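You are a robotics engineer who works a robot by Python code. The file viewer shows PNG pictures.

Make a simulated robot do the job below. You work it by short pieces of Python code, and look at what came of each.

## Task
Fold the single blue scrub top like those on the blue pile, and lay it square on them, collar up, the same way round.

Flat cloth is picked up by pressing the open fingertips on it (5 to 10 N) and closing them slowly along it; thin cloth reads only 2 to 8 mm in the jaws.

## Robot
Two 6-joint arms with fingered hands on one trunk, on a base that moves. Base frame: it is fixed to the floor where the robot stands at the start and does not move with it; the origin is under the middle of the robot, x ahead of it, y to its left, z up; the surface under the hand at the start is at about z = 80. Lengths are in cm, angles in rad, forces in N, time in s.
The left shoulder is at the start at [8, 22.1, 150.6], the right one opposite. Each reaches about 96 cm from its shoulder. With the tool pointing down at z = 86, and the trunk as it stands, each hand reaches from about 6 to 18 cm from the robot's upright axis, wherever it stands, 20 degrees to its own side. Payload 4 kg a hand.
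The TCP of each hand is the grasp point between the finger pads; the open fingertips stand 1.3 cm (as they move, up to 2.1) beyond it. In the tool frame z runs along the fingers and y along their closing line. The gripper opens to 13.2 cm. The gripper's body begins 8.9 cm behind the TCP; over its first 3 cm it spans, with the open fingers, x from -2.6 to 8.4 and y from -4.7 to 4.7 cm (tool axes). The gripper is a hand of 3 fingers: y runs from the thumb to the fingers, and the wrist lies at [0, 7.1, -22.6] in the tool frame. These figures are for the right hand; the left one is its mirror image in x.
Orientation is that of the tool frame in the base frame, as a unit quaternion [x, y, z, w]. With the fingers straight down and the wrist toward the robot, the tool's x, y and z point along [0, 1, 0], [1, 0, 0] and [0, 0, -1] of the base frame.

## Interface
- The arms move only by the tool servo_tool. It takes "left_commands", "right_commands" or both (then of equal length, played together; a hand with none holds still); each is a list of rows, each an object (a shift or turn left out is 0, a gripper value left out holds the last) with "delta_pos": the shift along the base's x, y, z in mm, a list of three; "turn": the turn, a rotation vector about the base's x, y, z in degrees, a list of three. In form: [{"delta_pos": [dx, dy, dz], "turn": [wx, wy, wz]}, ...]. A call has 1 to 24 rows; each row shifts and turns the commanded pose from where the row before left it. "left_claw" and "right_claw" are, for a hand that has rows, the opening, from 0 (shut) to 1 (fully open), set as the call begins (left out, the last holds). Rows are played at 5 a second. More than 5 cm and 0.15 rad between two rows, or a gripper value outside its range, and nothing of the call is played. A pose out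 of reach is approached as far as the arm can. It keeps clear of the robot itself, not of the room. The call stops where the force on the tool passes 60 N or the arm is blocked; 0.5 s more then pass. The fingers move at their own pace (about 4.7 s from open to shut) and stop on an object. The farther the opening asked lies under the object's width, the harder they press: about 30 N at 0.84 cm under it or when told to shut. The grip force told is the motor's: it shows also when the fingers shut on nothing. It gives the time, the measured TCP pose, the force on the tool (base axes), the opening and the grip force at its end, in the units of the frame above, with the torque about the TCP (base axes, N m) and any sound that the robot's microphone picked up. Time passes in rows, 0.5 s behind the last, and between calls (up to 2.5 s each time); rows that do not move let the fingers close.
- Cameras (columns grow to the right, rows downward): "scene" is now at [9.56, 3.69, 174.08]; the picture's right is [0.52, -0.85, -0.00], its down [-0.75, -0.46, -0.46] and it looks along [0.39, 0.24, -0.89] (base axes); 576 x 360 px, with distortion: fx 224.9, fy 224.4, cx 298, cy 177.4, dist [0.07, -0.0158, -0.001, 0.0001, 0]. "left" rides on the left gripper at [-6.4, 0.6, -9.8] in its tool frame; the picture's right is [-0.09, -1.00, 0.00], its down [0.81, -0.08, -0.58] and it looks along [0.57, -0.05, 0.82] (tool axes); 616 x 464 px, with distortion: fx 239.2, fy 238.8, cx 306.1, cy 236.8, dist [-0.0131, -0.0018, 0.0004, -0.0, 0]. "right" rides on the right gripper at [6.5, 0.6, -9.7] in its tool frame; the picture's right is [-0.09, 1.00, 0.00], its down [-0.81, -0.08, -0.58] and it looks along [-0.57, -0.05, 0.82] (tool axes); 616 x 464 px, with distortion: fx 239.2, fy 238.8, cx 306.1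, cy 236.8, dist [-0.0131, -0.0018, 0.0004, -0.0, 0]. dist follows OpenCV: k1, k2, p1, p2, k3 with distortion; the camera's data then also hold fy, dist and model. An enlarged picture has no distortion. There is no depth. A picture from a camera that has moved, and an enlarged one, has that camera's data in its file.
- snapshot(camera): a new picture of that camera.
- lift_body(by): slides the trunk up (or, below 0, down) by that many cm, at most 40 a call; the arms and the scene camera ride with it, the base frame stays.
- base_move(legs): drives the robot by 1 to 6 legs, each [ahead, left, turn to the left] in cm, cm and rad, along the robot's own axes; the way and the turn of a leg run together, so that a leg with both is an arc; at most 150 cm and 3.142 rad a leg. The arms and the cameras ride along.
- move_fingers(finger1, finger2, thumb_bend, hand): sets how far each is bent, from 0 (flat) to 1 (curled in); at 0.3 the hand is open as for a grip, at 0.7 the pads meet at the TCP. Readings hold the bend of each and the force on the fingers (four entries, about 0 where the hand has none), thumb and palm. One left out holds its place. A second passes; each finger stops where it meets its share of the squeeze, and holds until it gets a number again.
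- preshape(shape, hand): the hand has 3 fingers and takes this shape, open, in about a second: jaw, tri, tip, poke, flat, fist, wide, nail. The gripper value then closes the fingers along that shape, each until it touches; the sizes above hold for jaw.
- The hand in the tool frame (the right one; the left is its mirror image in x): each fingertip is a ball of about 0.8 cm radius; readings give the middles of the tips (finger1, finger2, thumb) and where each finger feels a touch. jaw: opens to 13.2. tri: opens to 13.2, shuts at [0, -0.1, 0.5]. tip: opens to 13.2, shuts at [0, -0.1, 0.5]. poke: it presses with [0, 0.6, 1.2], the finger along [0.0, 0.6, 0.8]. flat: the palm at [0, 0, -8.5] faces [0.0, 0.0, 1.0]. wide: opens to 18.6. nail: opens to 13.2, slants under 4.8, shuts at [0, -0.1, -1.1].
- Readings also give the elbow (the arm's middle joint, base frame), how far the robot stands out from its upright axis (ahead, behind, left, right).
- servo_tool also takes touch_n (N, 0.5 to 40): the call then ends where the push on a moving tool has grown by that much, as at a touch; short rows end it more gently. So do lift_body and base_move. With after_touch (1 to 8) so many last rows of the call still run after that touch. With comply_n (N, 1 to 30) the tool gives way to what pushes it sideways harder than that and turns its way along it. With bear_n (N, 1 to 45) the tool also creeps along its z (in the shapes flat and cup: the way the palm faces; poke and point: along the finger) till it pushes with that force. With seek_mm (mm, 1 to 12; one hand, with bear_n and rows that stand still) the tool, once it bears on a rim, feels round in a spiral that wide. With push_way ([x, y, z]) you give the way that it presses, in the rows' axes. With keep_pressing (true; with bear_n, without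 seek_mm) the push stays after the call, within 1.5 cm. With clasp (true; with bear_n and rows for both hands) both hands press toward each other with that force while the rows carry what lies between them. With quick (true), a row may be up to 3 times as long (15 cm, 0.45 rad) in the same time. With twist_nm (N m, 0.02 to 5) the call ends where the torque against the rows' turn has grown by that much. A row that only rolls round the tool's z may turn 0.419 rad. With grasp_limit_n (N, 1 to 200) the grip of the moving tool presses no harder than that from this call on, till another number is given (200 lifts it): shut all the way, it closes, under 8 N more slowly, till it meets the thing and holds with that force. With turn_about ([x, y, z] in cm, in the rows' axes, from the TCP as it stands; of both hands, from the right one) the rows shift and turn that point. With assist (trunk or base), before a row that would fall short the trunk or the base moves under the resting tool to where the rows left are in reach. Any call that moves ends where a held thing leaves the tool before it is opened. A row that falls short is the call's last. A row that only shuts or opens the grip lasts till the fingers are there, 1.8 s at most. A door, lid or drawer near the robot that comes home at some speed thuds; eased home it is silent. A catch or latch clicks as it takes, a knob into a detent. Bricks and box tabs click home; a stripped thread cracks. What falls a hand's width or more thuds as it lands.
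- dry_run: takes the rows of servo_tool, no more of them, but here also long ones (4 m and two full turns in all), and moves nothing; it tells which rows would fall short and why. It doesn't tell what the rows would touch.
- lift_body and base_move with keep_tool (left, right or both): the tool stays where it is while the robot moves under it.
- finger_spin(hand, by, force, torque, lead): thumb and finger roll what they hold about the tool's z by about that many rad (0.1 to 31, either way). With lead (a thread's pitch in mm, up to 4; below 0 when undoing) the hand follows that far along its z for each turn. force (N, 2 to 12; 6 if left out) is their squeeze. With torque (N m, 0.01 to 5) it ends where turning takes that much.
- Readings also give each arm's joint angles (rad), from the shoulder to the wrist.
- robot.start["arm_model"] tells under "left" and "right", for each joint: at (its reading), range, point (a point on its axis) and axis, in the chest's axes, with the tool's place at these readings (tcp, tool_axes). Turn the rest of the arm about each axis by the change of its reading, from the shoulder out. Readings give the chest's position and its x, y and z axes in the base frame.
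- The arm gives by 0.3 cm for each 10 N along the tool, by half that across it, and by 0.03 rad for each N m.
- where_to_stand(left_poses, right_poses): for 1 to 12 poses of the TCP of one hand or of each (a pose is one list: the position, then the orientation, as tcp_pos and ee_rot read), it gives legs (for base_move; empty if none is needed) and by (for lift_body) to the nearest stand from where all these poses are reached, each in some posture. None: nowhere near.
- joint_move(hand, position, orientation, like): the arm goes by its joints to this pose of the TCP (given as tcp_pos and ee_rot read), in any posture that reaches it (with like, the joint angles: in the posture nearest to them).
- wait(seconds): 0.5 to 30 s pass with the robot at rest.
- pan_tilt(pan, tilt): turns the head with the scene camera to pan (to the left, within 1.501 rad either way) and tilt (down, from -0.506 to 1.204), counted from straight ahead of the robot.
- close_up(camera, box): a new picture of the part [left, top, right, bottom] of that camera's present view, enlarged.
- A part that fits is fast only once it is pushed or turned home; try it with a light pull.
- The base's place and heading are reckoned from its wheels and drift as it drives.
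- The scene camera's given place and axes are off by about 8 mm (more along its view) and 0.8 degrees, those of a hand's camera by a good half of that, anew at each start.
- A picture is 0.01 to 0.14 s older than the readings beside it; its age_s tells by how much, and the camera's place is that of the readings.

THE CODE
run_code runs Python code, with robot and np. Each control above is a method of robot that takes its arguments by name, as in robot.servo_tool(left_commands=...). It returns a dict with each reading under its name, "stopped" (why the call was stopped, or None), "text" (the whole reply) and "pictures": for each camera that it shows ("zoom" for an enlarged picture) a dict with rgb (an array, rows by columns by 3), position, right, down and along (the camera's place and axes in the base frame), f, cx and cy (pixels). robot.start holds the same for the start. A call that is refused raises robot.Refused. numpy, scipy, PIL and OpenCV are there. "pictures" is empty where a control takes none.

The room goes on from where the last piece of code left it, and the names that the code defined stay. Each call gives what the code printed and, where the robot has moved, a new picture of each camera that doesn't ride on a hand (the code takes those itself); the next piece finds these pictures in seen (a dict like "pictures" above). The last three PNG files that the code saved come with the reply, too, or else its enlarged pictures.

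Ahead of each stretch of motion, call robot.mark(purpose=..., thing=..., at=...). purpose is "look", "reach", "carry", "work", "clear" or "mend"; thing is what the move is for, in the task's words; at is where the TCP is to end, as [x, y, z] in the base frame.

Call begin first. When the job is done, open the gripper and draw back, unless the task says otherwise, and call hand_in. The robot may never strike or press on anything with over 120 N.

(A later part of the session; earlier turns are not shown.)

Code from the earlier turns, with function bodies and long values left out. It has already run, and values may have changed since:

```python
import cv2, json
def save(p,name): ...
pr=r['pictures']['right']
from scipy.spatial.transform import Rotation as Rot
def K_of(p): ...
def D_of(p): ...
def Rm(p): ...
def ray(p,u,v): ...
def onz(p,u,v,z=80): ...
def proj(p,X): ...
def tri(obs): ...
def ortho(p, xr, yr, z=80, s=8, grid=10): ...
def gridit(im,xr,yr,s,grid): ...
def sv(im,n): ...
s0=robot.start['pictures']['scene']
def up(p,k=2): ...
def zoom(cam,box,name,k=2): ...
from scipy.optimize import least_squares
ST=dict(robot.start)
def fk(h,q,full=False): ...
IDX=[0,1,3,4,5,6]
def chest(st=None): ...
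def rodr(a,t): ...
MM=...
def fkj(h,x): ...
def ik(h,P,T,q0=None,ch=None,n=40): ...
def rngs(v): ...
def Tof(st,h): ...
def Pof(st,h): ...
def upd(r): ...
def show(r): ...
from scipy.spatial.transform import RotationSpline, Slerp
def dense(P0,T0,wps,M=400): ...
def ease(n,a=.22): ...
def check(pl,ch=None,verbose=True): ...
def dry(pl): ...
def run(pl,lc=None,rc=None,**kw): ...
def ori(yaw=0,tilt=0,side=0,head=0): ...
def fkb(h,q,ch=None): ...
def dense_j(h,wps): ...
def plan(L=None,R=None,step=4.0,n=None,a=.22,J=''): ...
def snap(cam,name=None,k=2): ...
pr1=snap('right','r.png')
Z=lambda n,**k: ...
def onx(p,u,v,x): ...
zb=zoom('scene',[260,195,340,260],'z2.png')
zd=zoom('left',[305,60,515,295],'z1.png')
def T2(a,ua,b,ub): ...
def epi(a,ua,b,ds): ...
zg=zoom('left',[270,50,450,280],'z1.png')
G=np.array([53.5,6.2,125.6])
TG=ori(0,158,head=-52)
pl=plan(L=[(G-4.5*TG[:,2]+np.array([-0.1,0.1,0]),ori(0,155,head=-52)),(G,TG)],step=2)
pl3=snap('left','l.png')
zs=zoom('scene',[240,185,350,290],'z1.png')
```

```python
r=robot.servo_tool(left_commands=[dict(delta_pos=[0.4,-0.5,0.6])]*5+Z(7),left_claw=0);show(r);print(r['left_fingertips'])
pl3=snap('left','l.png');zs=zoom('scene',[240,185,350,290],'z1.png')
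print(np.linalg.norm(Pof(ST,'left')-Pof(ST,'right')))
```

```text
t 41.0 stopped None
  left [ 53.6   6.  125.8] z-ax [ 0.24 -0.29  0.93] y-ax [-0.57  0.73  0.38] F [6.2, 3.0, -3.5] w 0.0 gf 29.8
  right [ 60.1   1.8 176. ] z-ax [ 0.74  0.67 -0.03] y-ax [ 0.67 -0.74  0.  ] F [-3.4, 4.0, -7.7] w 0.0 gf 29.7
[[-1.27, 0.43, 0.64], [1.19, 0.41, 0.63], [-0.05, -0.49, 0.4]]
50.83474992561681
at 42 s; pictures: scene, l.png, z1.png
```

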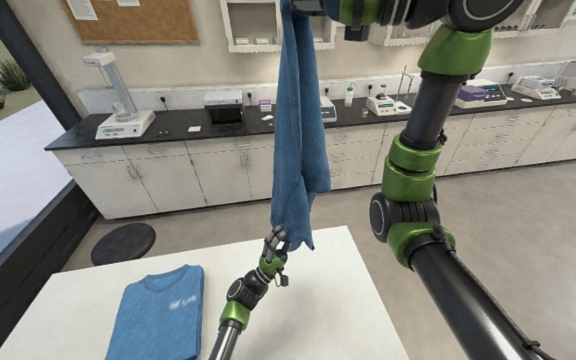

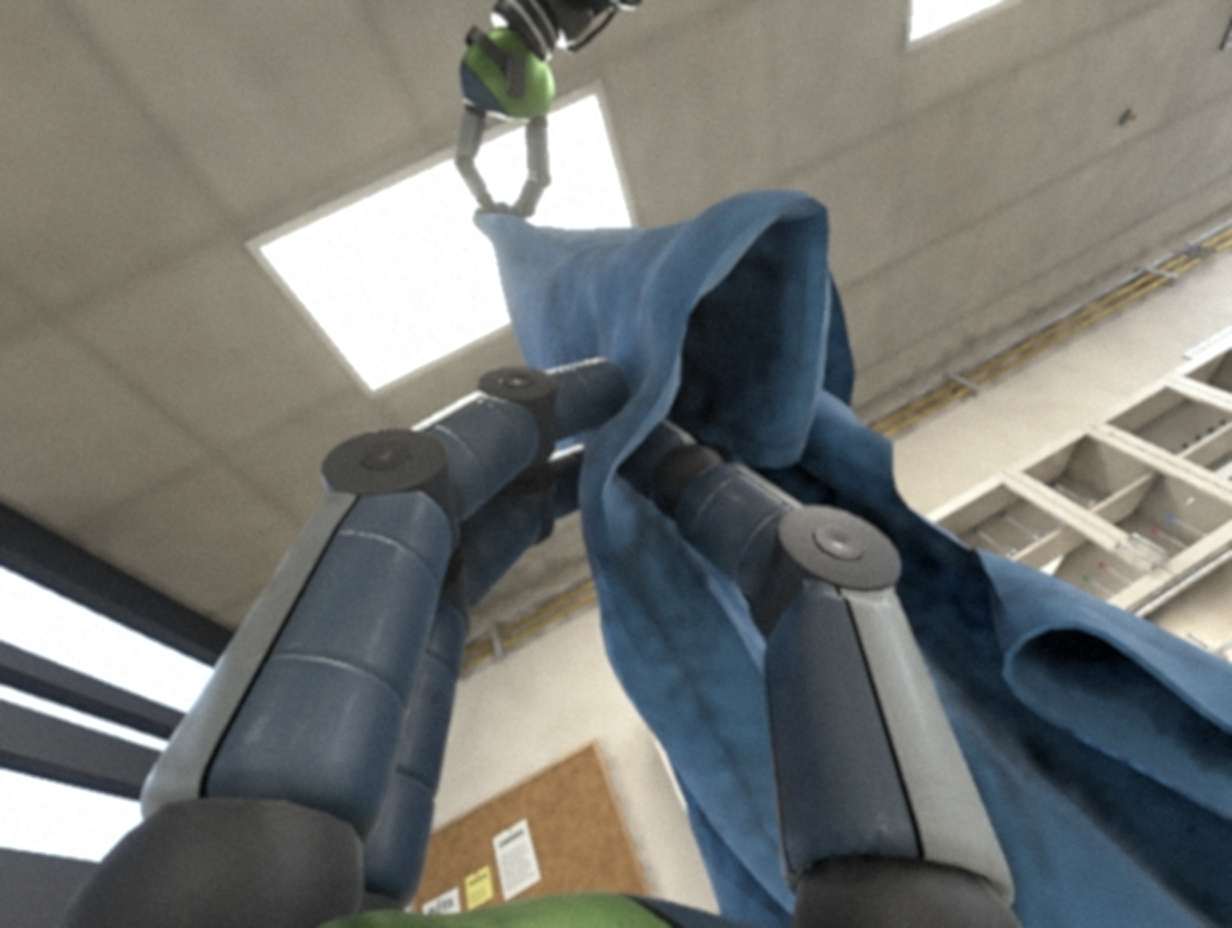

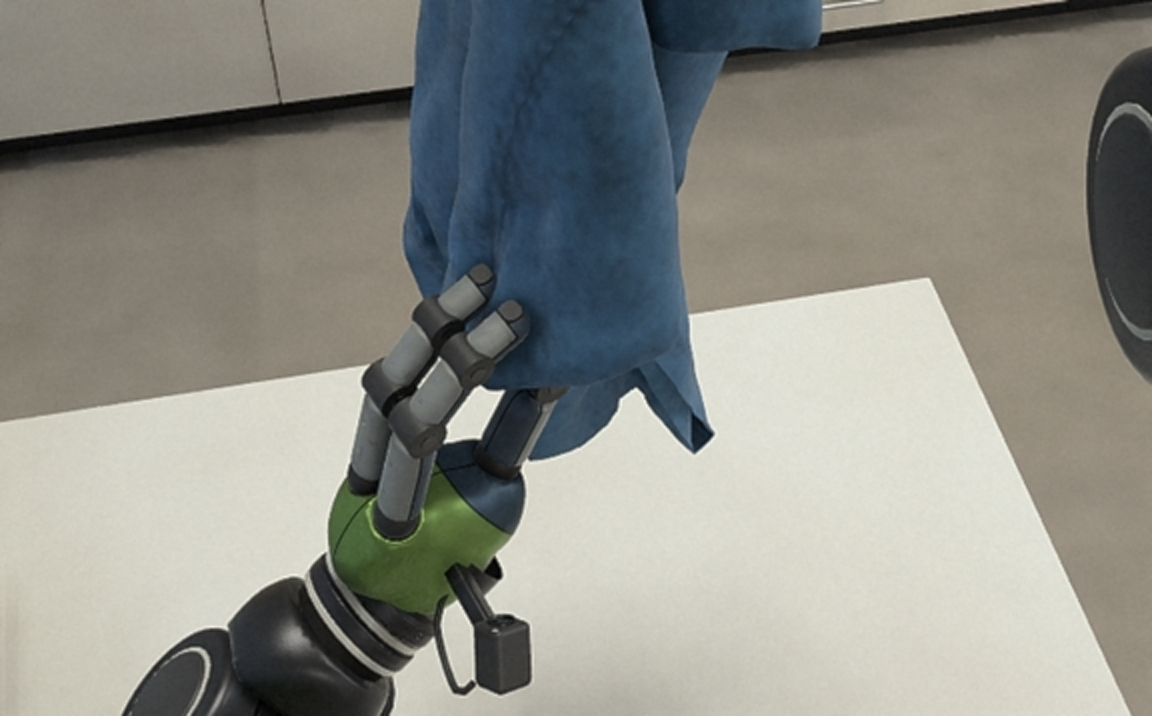

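```python
def slerpT(A,B,t): return Slerp([0,1],Rot.from_matrix(np.array([A,B])))(t).as_matrix()
TL1=ori(90,66,head=-58);TR1=ori(-90,70,head=55)
pl=plan(L=[([55,17,131],slerpT(Tof(ST,'left'),TL1,.5)),([58,23,146],TL1)],R=[([61,-15,166],slerpT(Tof(ST,'right'),TR1,.5)),([62,-27.5,146],TR1)],step=3)
qs=check(pl);dry(pl)
print(np.linalg.norm(pl['left']['P']-pl['right']['P'],axis=1).round(1));print(np.array(qs['left']).round(2)[::3],np.array(qs['right']).round(2)[::3])
print(onz(s0,365,305,0),onz(s0,385,310,0))
```

```text
left rows 22 bad [(16, np.float64(0.3)), (17, np.float64(1.4)), (18, np.float64(2.2)), (19, np.float64(2.7)), (20, np.float64(3.0)), (21, np.float64(3.2)), (22, np.float64(3.3))] maxdq 0.23 qend [ 0.47  0.73  0.    1.9   1.96 -2.01  1.36]
right rows 22 bad [(17, np.float64(0.5)), (18, np.float64(1.3)), (19, np.float64(1.9)), (20, np.float64(2.4)), (21, np.float64(2.9)), (22, np.float64(3.1))] maxdq 0.06 qend [ 0.52  0.77  0.    1.74  1.91 -2.01  1.19]
left hand would fall short: row 17, 18, 19, 20, 22 (row 17: joint 5 at its end (1 is at the shoulder); short by 2.0 cm and 0.122 rad; no clear posture reaches the last pose from here; it does with the base 10.0 cm ahead and 0.0 to the left and the trunk moved by -15.0; it does with the tool turned by [-0.122, -0.157, 0.175] rad about the base axes; with assist the robot looks for a place from which the rows are in reach)
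right hand would fall short: row 18, 19, 20, 22 (row 18: joint 5 at its end (1 is at the shoulder); short by 2.4 cm and 0.035 rad; no clear posture reaches the last pose from here; it does with the base 10.0 cm ahead and 0.0 to the left and the trunk moved by -15.0; it does with the tool turned by [0.122, -0.157, -0.175] rad about the base axes; with assist the robot looks for a place from which the rows are in reach)
left fingertips at the last pose, as now bent (base f
[50.8 50.7 50.4 50.1 49.7 49.3 48.9 48.5 48.3 48.  47.9 47.8 47.7 47.6
 47.5 47.6 47.8 48.1 48.7 49.2 49.8 50.3 50.7]
[[-0.12 -0.03  0.    1.55  2.24 -0.93 -2.05]
 [-0.04 -0.09  0.    1.67  2.05 -0.92 -1.74]
 [ 0.11 -0.16  0.    1.89  1.7  -1.03 -1.14]
 [ 0.29 -0.13  0.    2.08  1.47 -1.34 -0.54]
 [ 0.41  0.03  0.    2.17  1.44 -1.68 -0.01]
 [ 0.46  0.3   0.    2.14  1.58 -1.96  0.52]
 [ 0.47  0.54  0.    2.04  1.79 -2.01  1.02]
 [ 0.47  0.7   0.    1.93  1.93 -2.01  1.31]] [[-0.09  1.25  0.    1.89  1.35 -1.6   1.59]
 [-0.    1.23  0.    1.89  1.45 -1.62  1.59]
 [ 0.14  1.19  0.    1.88  1.63 -1.66  1.57]
 [ 0.27  1.14  0.    1.84  1.79 -1.74  1.51]
 [ 0.37  1.07  0.    1.79  1.89 -1.84  1.44]
 [ 0.44  0.99  0.    1.74  1.94 -1.95  1.36]
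 [ 0.49  0.88  0.    1.73  1.94 -2.01  1.27]
 [ 0.51  0.79  0.    1.74  1.92 -2.01  1.2 ]]
[ 29.002324 -35.967883   0.      ] [ 33.38415024 -47.96125184   0.        ]
at 42 s; pictures: scene
```

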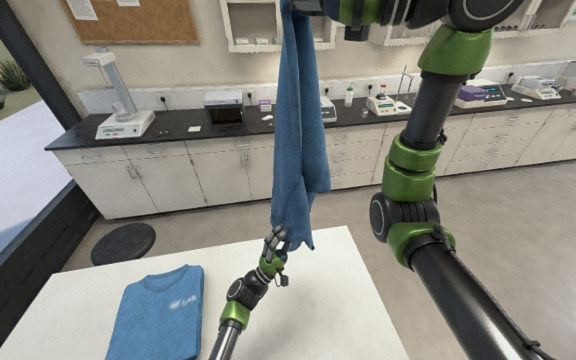

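```python
TL1=ori(95,72,head=-38);TR1=ori(-95,72,head=36)
pl=plan(L=[([55.5,18,131],slerpT(Tof(ST,'left'),TL1,.5)),([58,23.5,144],TL1)],R=[([61.5,-15,165.5],slerpT(Tof(ST,'right'),TR1,.5)),([63,-27.5,144],TR1)],step=3)
qs=check(pl)
print(np.linalg.norm(pl['left']['P']-pl['right']['P'],axis=1).round(1))
t=robot.dry_run(left_commands=pl['left']['rows'],right_commands=pl['right']['rows'])['text'];print(t[:200])
if t.startswith('every'):
    robot.mark(purpose='work',thing='blue scrub top (spread it)',at=[58,23.5,144])
    r=run(pl)
    sc=snap('scene','s.png');pl3=snap('left','l.png');pr3=snap('right','r.png')
```

```text
left rows 21 bad [] maxdq 0.23 qend [ 0.5   0.58  0.    2.09  1.76 -1.87  1.38]
right rows 21 bad [] maxdq 0.05 qend [ 0.52  0.67  0.    1.9   1.71 -1.88  1.26]
[50.8 50.6 50.3 49.9 49.4 49.  48.7 48.5 48.3 48.2 48.1 48.  48.  48.
 48.2 48.5 48.9 49.4 49.9 50.5 50.9 51.2]
every row is in reach
left fingertips at the last pose, as now bent (base frame): [[59.0, 23.3, 144.9], [58.3, 23.6, 142.7], [58.0, 22.8, 143.9]]
right fingertips at the last pose, as now bent (base f
t 47.8 stopped None
  left [ 58.   23.4 144. ] z-ax [ 0.76 -0.58 -0.3 ] y-ax [ 0.59  0.81 -0.08] F [2.6, 2.4, -1.2] w 0.0 gf 30.4
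  right [ 63.  -27.3 144. ] z-ax [ 0.77  0.56 -0.31] y-ax [ 0.56 -0.82 -0.09] F [-3.3, 3.9, -5.6] w 0.0 gf 30.8
at 49 s; pictures: scene, s.png, l.png, r.png
```

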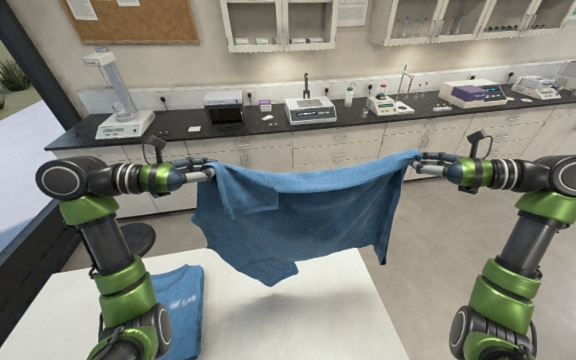

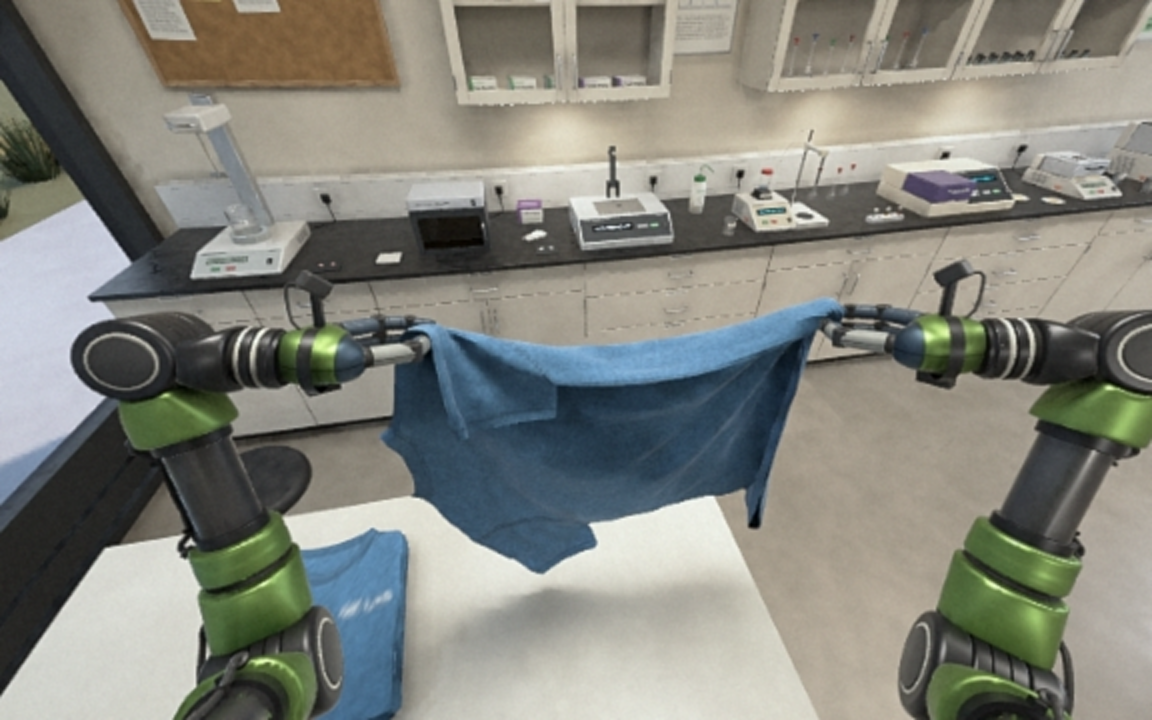

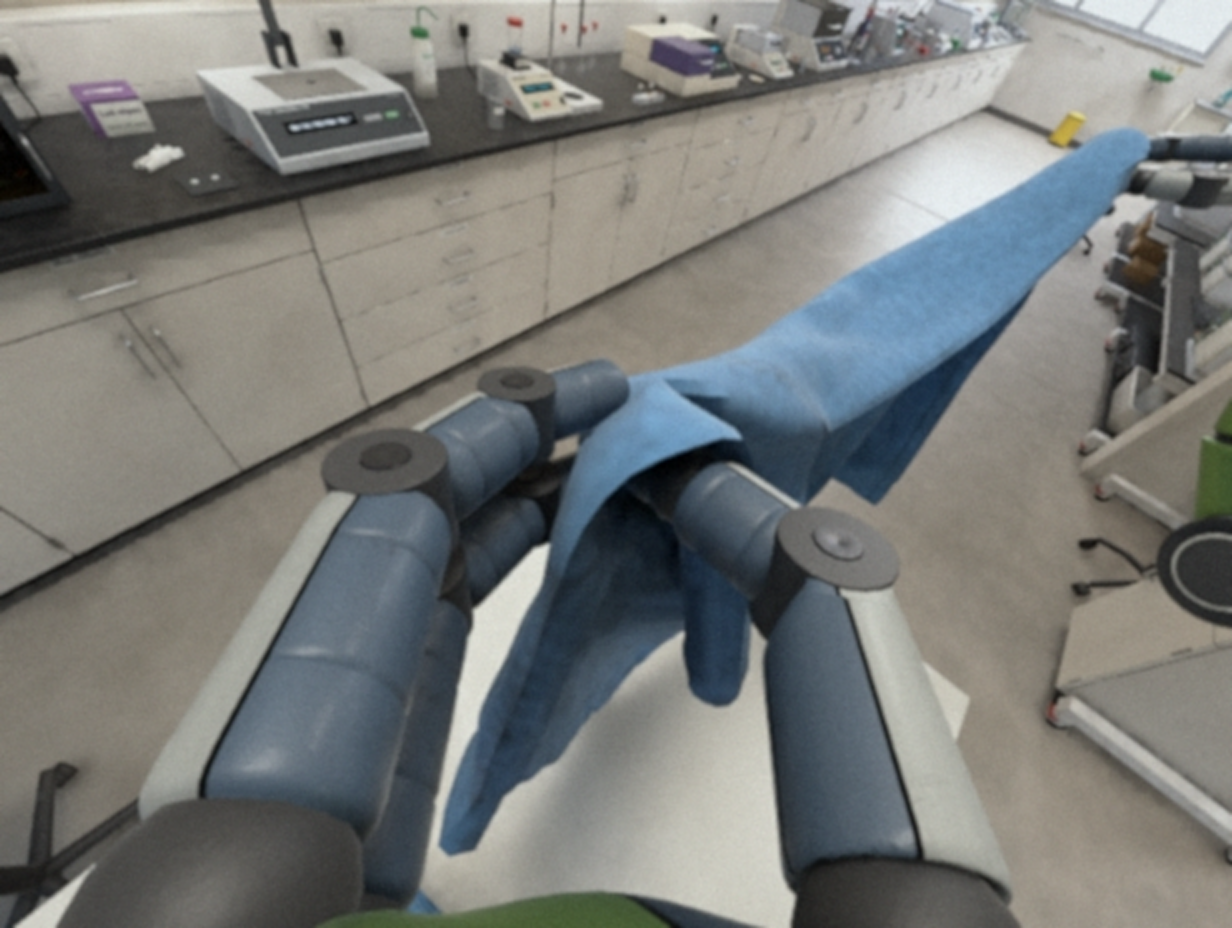

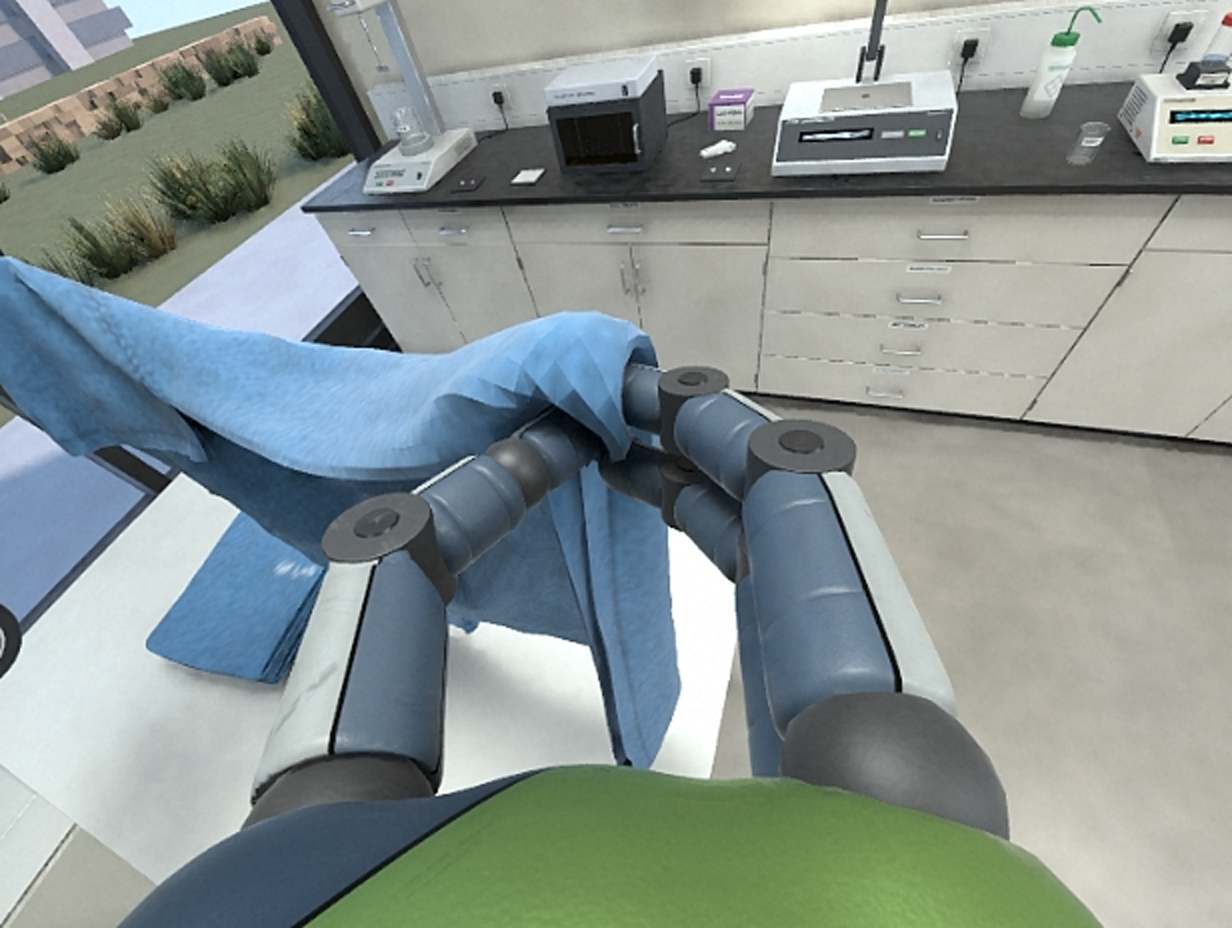

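```python
zs=zoom('scene',[170,130,440,300],'z1.png')
def planeview(p,O,ex,ey,xr,yr,s=12,grid=5):
    # picture on the plane O+a*ex+b*ey ; a to the right, b up
    W=int((xr[1]-xr[0])*s);H=int((yr[1]-yr[0])*s)
    A,B=np.meshgrid(xr[0]+(np.arange(W)+.5)/s,yr[1]-(np.arange(H)+.5)/s)
    P=np.array(O)+A.reshape(-1,1)*np.array(ex)+B.reshape(-1,1)*np.array(ey)
    c=(P-np.array(p['position']))@Rm(p).T
    x=c[:,0]/c[:,2];y=c[:,1]/c[:,2];r2=x*x+y*y;k=D_of(p);K=K_of(p)
    f=1+k[0]*r2+k[1]*r2*r2
    u=K[0,0]*(x*f+2*k[2]*x*y+k[3]*(r2+2*x*x))+K[0,2];v=K[1,1]*(y*f+k[2]*(r2+2*y*y)+2*k[3]*x*y)+K[1,2]
    bad=(c[:,2]<=0)|(r2>4);u[bad]=-10;v[bad]=-10
    im=cv2.remap(np.asarray(p['rgb']).astype(np.uint8),u.reshape(H,W).astype(np.float32),v.reshape(H,W).astype(np.float32),cv2.INTER_CUBIC)
    if grid:
        ov=im.copy()
        for a in np.arange(np.ceil(xr[0]/grid)*grid,xr[1]+.01,grid): cv2.line(ov,(int((a-xr[0])*s),0),(int((a-xr[0])*s),H),(255,0,0),1)
        for b in np.arange(np.ceil(yr[0]/grid)*grid,yr[1]+.01,grid): cv2.line(ov,(0,int((yr[1]-b)*s)),(W,int((yr[1]-b)*s)),(255,0,0),1)
        im=cv2.addWeighted(im,.75,ov,.25,0)
        for a in np.arange(np.ceil(xr[0]/grid)*grid,xr[1]+.01,grid): cv2.putText(im,'%d'%a,(int((a-xr[0])*s)+2,H-4),0,.4,(220,0,0),1)
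        for b in np.arange(np.ceil(yr[0]/grid)*grid,yr[1]+.01,grid): cv2.putText(im,'%d'%b,(2,int((yr[1]-b)*s)-2),0,.4,(220,0,0),1)
    return im
PL,PR=Pof(ST,'left'),Pof(ST,'right');ex=(PR-PL)/np.linalg.norm(PR-PL)
sv(planeview(zs,[PL[0]+1.5,PL[1],0],ex,[0,0,1],(-15,65),(80,152),s=13),'o1.png')
zoom('scene',[345,140,435,275],'z2.png');
```

```text
at 49 s; pictures: z1.png, o1.png, z2.png
```

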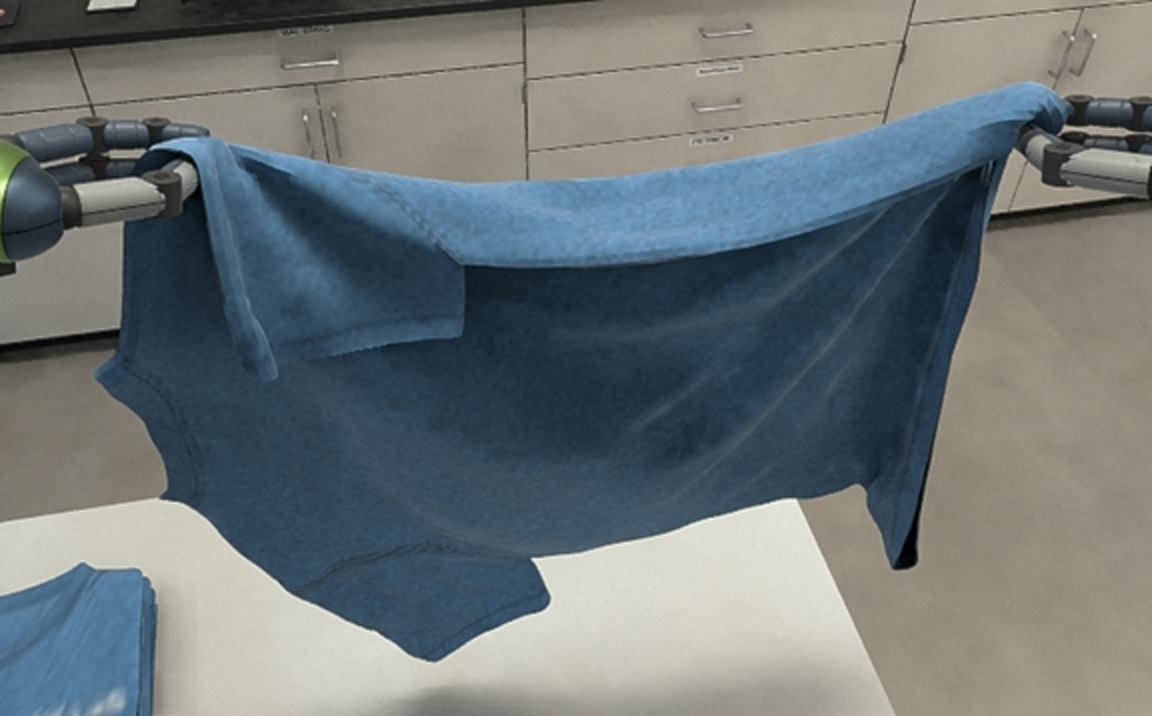

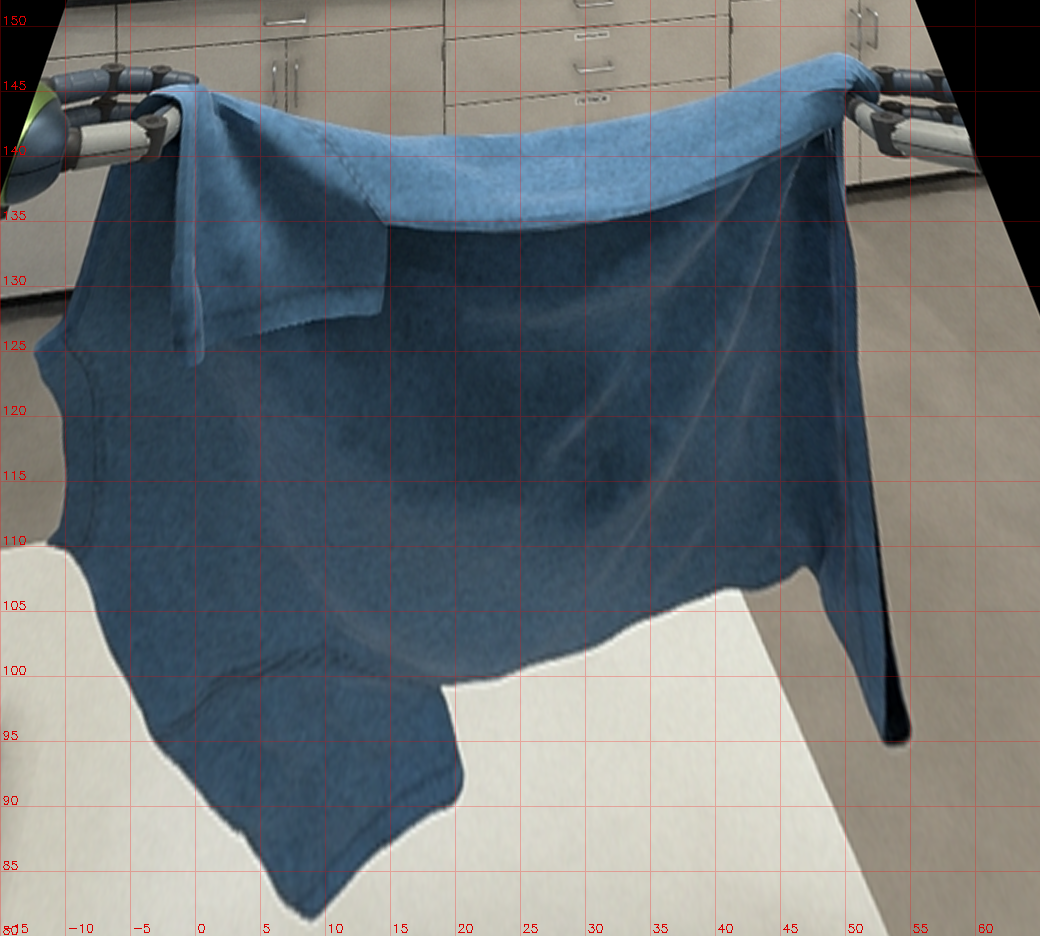

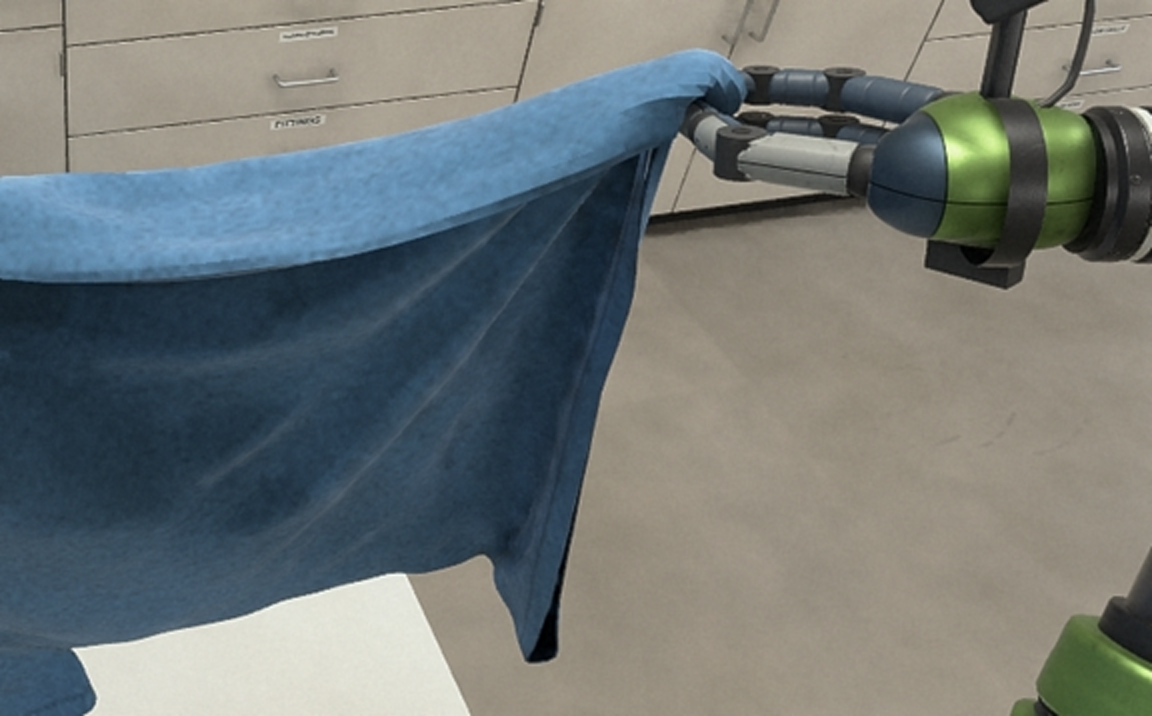

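```python
def feas(h,P,Ts,dz=0,base=(0,0,0),q0=None):
    ch=(np.array([base[0]+.58,base[1],150.6+dz]),Rot.from_euler('z',base[2],degrees=True).as_matrix())
    out=[]
    for k in Ts:
        q,E=ik(h,P,ori(*k),q0=q0,ch=ch,n=60)
        rg=MM[h]['rg'];m=min((q[IDX]-rg[:,0]).min(),(rg[:,1]-q[IDX]).min())
        out.append('%5.2f'%m if E<.3 else '  -  ')
    return ' '.join(out)
Ts=[(95,72,0,-38),(95,90,0,-50),(95,90,0,-70),(95,105,0,-60),(120,80,0,-60),(120,60,0,-60),(140,70,0,-50),(95,50,0,-50),(60,70,0,-60),(60,50,0,-70),(30,50,0,-75),(0,50,0,-85)]
print(Ts)
for dz in(0,8):
  for P in [(25,27,138),(32,27,138),(40,27,138),(45,27,130),(50,27,115),(60,27,100),(70,27,97),(58,29,84)]:
    print(dz,P,feas('left',P,Ts,dz))
print(ST['chest position'])
```

```text
[(95, 72, 0, -38), (95, 90, 0, -50), (95, 90, 0, -70), (95, 105, 0, -60), (120, 80, 0, -60), (120, 60, 0, -60), (140, 70, 0, -50), (95, 50, 0, -50), (60, 70, 0, -60), (60, 50, 0, -70), (30, 50, 0, -75), (0, 50, 0, -85)]
0 (25, 27, 138)   -     -     -     -    0.00  0.00  0.01   -     -     -     -     -  
0 (32, 27, 138)   -     -     -     -    0.03   -    0.07   -     -     -     -     -  
0 (40, 27, 138)   -     -     -     -    0.06   -    0.20   -     -     -     -     -  
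0 (45, 27, 130)   -     -     -     -     -     -    0.18   -     -     -     -     -  
0 (50, 27, 115)   -     -     -     -     -     -    0.07   -     -     -     -     -  
0 (60, 27, 100)  0.13  0.00   -     -     -     -    0.09   -     -     -     -    0.24
0 (70, 27, 97)  0.06   -     -     -     -     -     -     -     -     -     -    0.35
0 (58, 29, 84)   -     -     -     -     -     -     -     -     -     -    0.29  0.61
8 (25, 27, 138)   -     -     -     -     -     -     -     -     -     -     -     -  
8 (32, 27, 138)   -     -     -     -     -     -    0.00   -     -     -     -     -  
8 (40, 27, 138)   -     -     -     -     -     -    0.12   -     -     -     -     -  
8 (45, 27, 130)   -     -     -     -     -     -    0.07   -     -     -     -     -  
8 (50, 27, 115)   -     -     -     -     -     -    0.01   -     -     -     -     -  
8 (60, 27, 100)  0.22   -     -     -     -     -     -    0.08  0.24  0.09  0.24  0.48
8 (70, 27, 97)   -     -     -     -     -     -     -     -     -     -     -     -  
8 (58, 29, 84)   -     -     -     -     -     -     -     -     -     -     -     -  
[0.45, -0.01, 150.62]
at 49 s; pictures: none, as the robot has not moved
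```

```python
sv(np.hstack([ortho(pr1,(-140,40),(-110,90),z=0,s=3,grid=20),ortho(pr,(-140,40),(-110,90),z=0,s=3,grid=20)]),'o1.png')
sv(ortho(s0,(-40,140),(-110,90),z=0,s=3,grid=20),'o2.png')
```

```text
at 49 s; pictures: o1.png, o2.png
```

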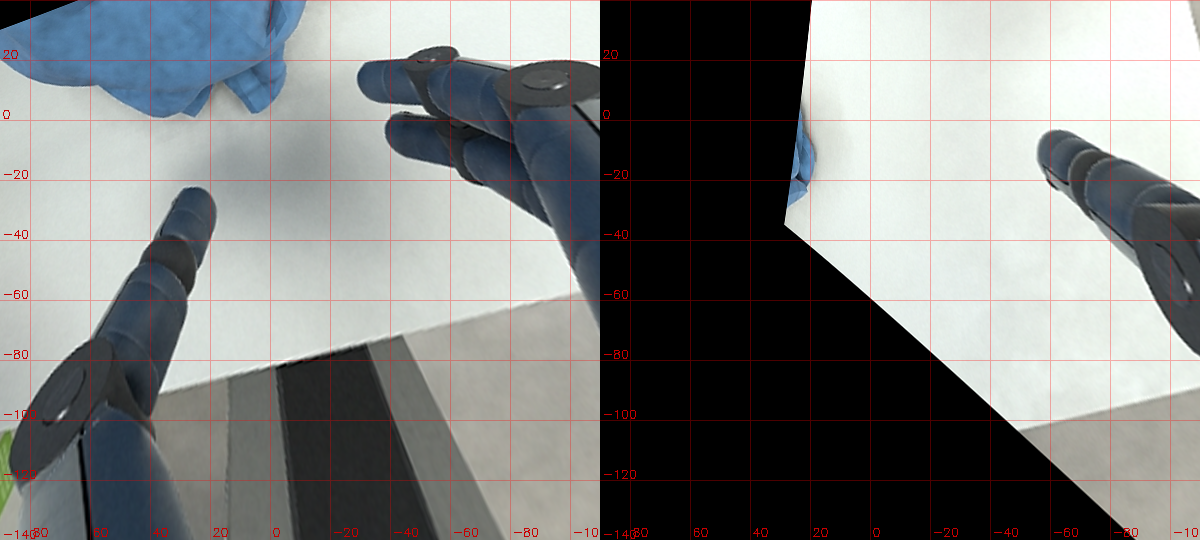

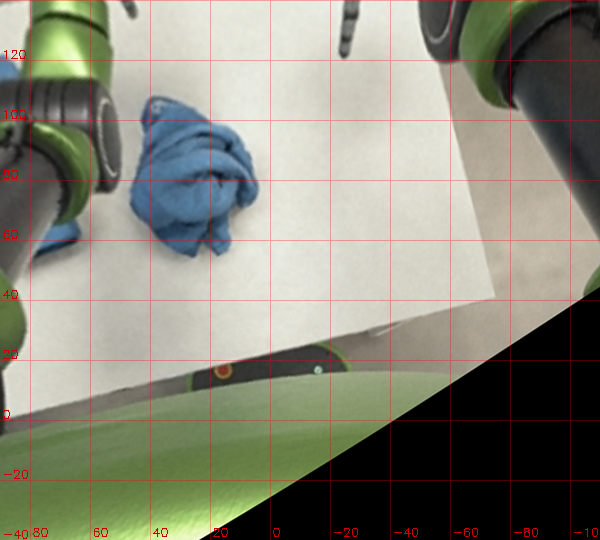

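```python
def soft(h,P,Tp,q0=None,ch=None,marg=.1,w=3.):
    c,C=ch if ch is not None else chest()
    Pc=C.T@(np.array(P,float)-c);Tc=C.T@Tp;rg=MM[h]['rg']
    x0=np.array(ST[h+'_joint angles'] if q0 is None else q0,float)[IDX]
    lo=rg[:,0]+marg;hi=rg[:,1]-marg
    def f(x):
        p,t,_,_=fkj(h,x);return np.r_[5*(p-Pc),w*cv2.Rodrigues(t@Tc.T)[0][:,0],.05*(x-x0)]
    s=least_squares(f,np.clip(x0,lo+1e-3,hi-1e-3),bounds=(lo,hi),max_nfev=100)
    q=np.zeros(7);q[IDX]=s.x;p,t,_,_=fkj(h,s.x)
    return q,C@t,np.linalg.norm(p-Pc),np.degrees(np.linalg.norm(cv2.Rodrigues(t@Tc.T)[0]))
def softwps(h,wps,ch=None,marg=.12,v=True):
    q=None;out=[]
    for P,Tp in wps:
        q,T,e,a=soft(h,P,Tp,q0=q,ch=ch,marg=marg)
        if v: print(h,np.round(P,1),'perr %.1f dev %.0f'%(e,a),q.round(2),'z',T[:,2].round(2),'y',T[:,1].round(2))
        out.append((np.array(P,float),T))
    return out
a_=np.radians(9);E_=np.array([np.cos(a_),np.sin(a_),0]);L_=np.array([-np.sin(a_),np.cos(a_),0]);C_=np.array([54,2.3,80.])
def W(s,l,h): return C_+s*E_+l*L_+np.array([0,0,h])
chb=(np.array([.5-28,0,150.6]),np.eye(3))
softwps('left',[(W(-42,24,62),ori(100,72,0,-38)),(W(-42,24,52),ori(100,70,0,-38)),(W(-36,24,41),ori(95,62,0,-38)),(W(-27,24,30),ori(85,55,0,-42))],chb)
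softwps('right',[(W(-42,-30.5,62),ori(-100,68,0,40)),(W(-42,-30.5,52),ori(-100,62,0,42)),(W(-36,-31,41),ori(-100,55,0,45)),(W(-27,-31,30),ori(-100,45,0,48))],chb);
```

```text
left [  8.8  19.4 142. ] perr 0.0 dev 22 [ 0.7   0.28  0.    2.45  2.38 -1.89  1.68] z [ 0.47 -0.85 -0.25] y [ 0.8   0.53 -0.28]
left [  8.8  19.4 132. ] perr 0.0 dev 25 [ 0.81 -0.26  0.    2.45  2.17 -1.89  1.26] z [ 0.72 -0.69 -0.07] y [ 0.58  0.65 -0.49]
left [ 14.7  20.4 121. ] perr 0.0 dev 14 [ 0.64 -0.31  0.    2.45  1.48 -1.89  0.87] z [ 0.83 -0.4  -0.39] y [ 0.39  0.92 -0.09]
left [ 23.6  21.8 110. ] perr 0.0 dev 14 [ 0.46 -0.1   0.    2.04  1.16 -1.89  0.51] z [ 0.77 -0.4  -0.49] y [0.53 0.84 0.14]
right [ 17.3 -34.4 142. ] perr 0.0 dev 11 [ 0.93  0.42  0.    2.24  2.12 -1.89  1.56] z [ 0.79  0.54 -0.28] y [ 0.48 -0.84 -0.27]
right [ 17.3 -34.4 132. ] perr 0.0 dev 26 [ 0.95  0.11  0.    2.27  1.91 -1.89  1.34] z [ 0.86  0.41 -0.29] y [ 0.31 -0.89 -0.34]
right [ 23.3 -33.9 121. ] perr 0.0 dev 28 [ 0.78  0.04  0.    2.1   1.54 -1.89  0.98] z [ 0.86  0.31 -0.41] y [ 0.25 -0.95 -0.19]
right [ 32.2 -32.5 110. ] perr 0.0 dev 22 [ 0.56  0.21  0.    1.71  1.2  -1.89  0.73] z [ 0.74  0.32 -0.6 ] y [ 0.37 -0.93 -0.04]
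at 49 s; pictures: none, as the robot has not moved
```

```python
robot.mark(purpose='work',thing='blue scrub top (lay it flat, face down)',at=[float(x) for x in W(-42,24,56)])
r=robot.base_move(legs=[[-28,0,0]]);show(r);print(r['robot x, y, heading'],r['chest position'])
wl=softwps('left',[(W(-42,24,59),ori(105,72,0,-38))]);wr=softwps('right',[(W(-42,-30,59),ori(-105,66,0,40))])
pl=plan(L=wl,R=wr,step=2.5,a=.35);check(pl)
print(np.linalg.norm(pl['left']['P']-pl['right']['P'],axis=1).round(1))
t=robot.dry_run(left_commands=pl['left']['rows'],right_commands=pl['right']['rows'])['text'];print(t[:500])
```

```text
t 51.8 stopped None
  left [ 30.2  23.4 143.9] z-ax [ 0.75 -0.58 -0.31] y-ax [ 0.59  0.81 -0.08] F [3.1, 2.6, -1.3] w 0.0 gf 30.1
  right [ 35.2 -27.4 143.9] z-ax [ 0.77  0.56 -0.31] y-ax [ 0.56 -0.82 -0.09] F [-4.0, 3.1, -5.8] w 0.0 gf 30.1
[-28.33, 0.07, -0.002] [-27.41, 0.01, 150.62]
left [  8.8  19.4 139. ] perr 0.0 dev 21 [ 0.73  0.12  0.    2.45  2.34 -1.89  1.59] z [ 0.52 -0.84 -0.19] y [ 0.75  0.55 -0.38]
right [ 17.2 -33.9 139. ] perr 0.0 dev 11 [ 0.92  0.34  0.    2.25  2.08 -1.89  1.58] z [ 0.79  0.53 -0.32] y [ 0.43 -0.84 -0.34]
left rows 11 bad [] maxdq 0.08 qend [ 0.73  0.12  0.    2.45  2.34 -1.89  1.59]
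right rows 11 bad [] maxdq 0.06 qend [ 0.92  0.34  0.    2.25  2.08 -1.89  1.58]
[51.  51.1 51.3 51.6 51.9 52.3 52.7 53.1 53.4 53.7 53.9 54. ]
every row is in reach
left fingertips at the last pose, as now bent (base frame): [[9.7, 19.2, 139.9], [8.5, 19.1, 137.8], [8.5, 18.9, 139.1]]
right fingertips at the last pose, as now bent (base frame): [[18.2, -34.3, 139.7], [17.1, -33.9, 137.6], [16.9, -32.8, 139.2]]
at 52 s; pictures: scene
```

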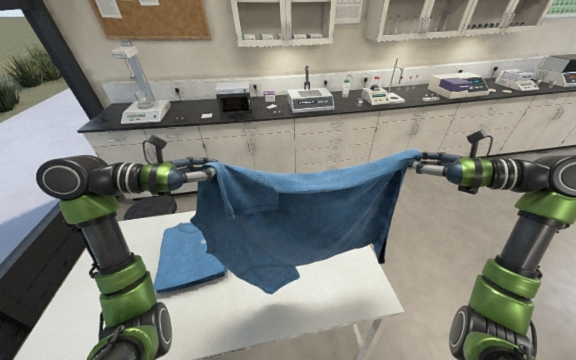

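```python
r=run(pl)
r=robot.pan_tilt(pan=0.0,tilt=0.95);upd(r)
sc=snap('scene','s.png');pr3=snap('right','r.png');pl3=snap('left','l.png')
```

```text
t 58.9 stopped None
  left [  8.6  19.5 139. ] z-ax [ 0.52 -0.83 -0.19] y-ax [ 0.75  0.55 -0.38] F [3.7, 2.3, -1.0] w 0.0 gf 29.9
  right [ 17.1 -33.9 139. ] z-ax [ 0.79  0.53 -0.31] y-ax [ 0.43 -0.84 -0.34] F [-3.1, 3.4, -5.8] w 0.0 gf 30.1
at 60 s; pictures: scene, s.png, r.png, l.png
```

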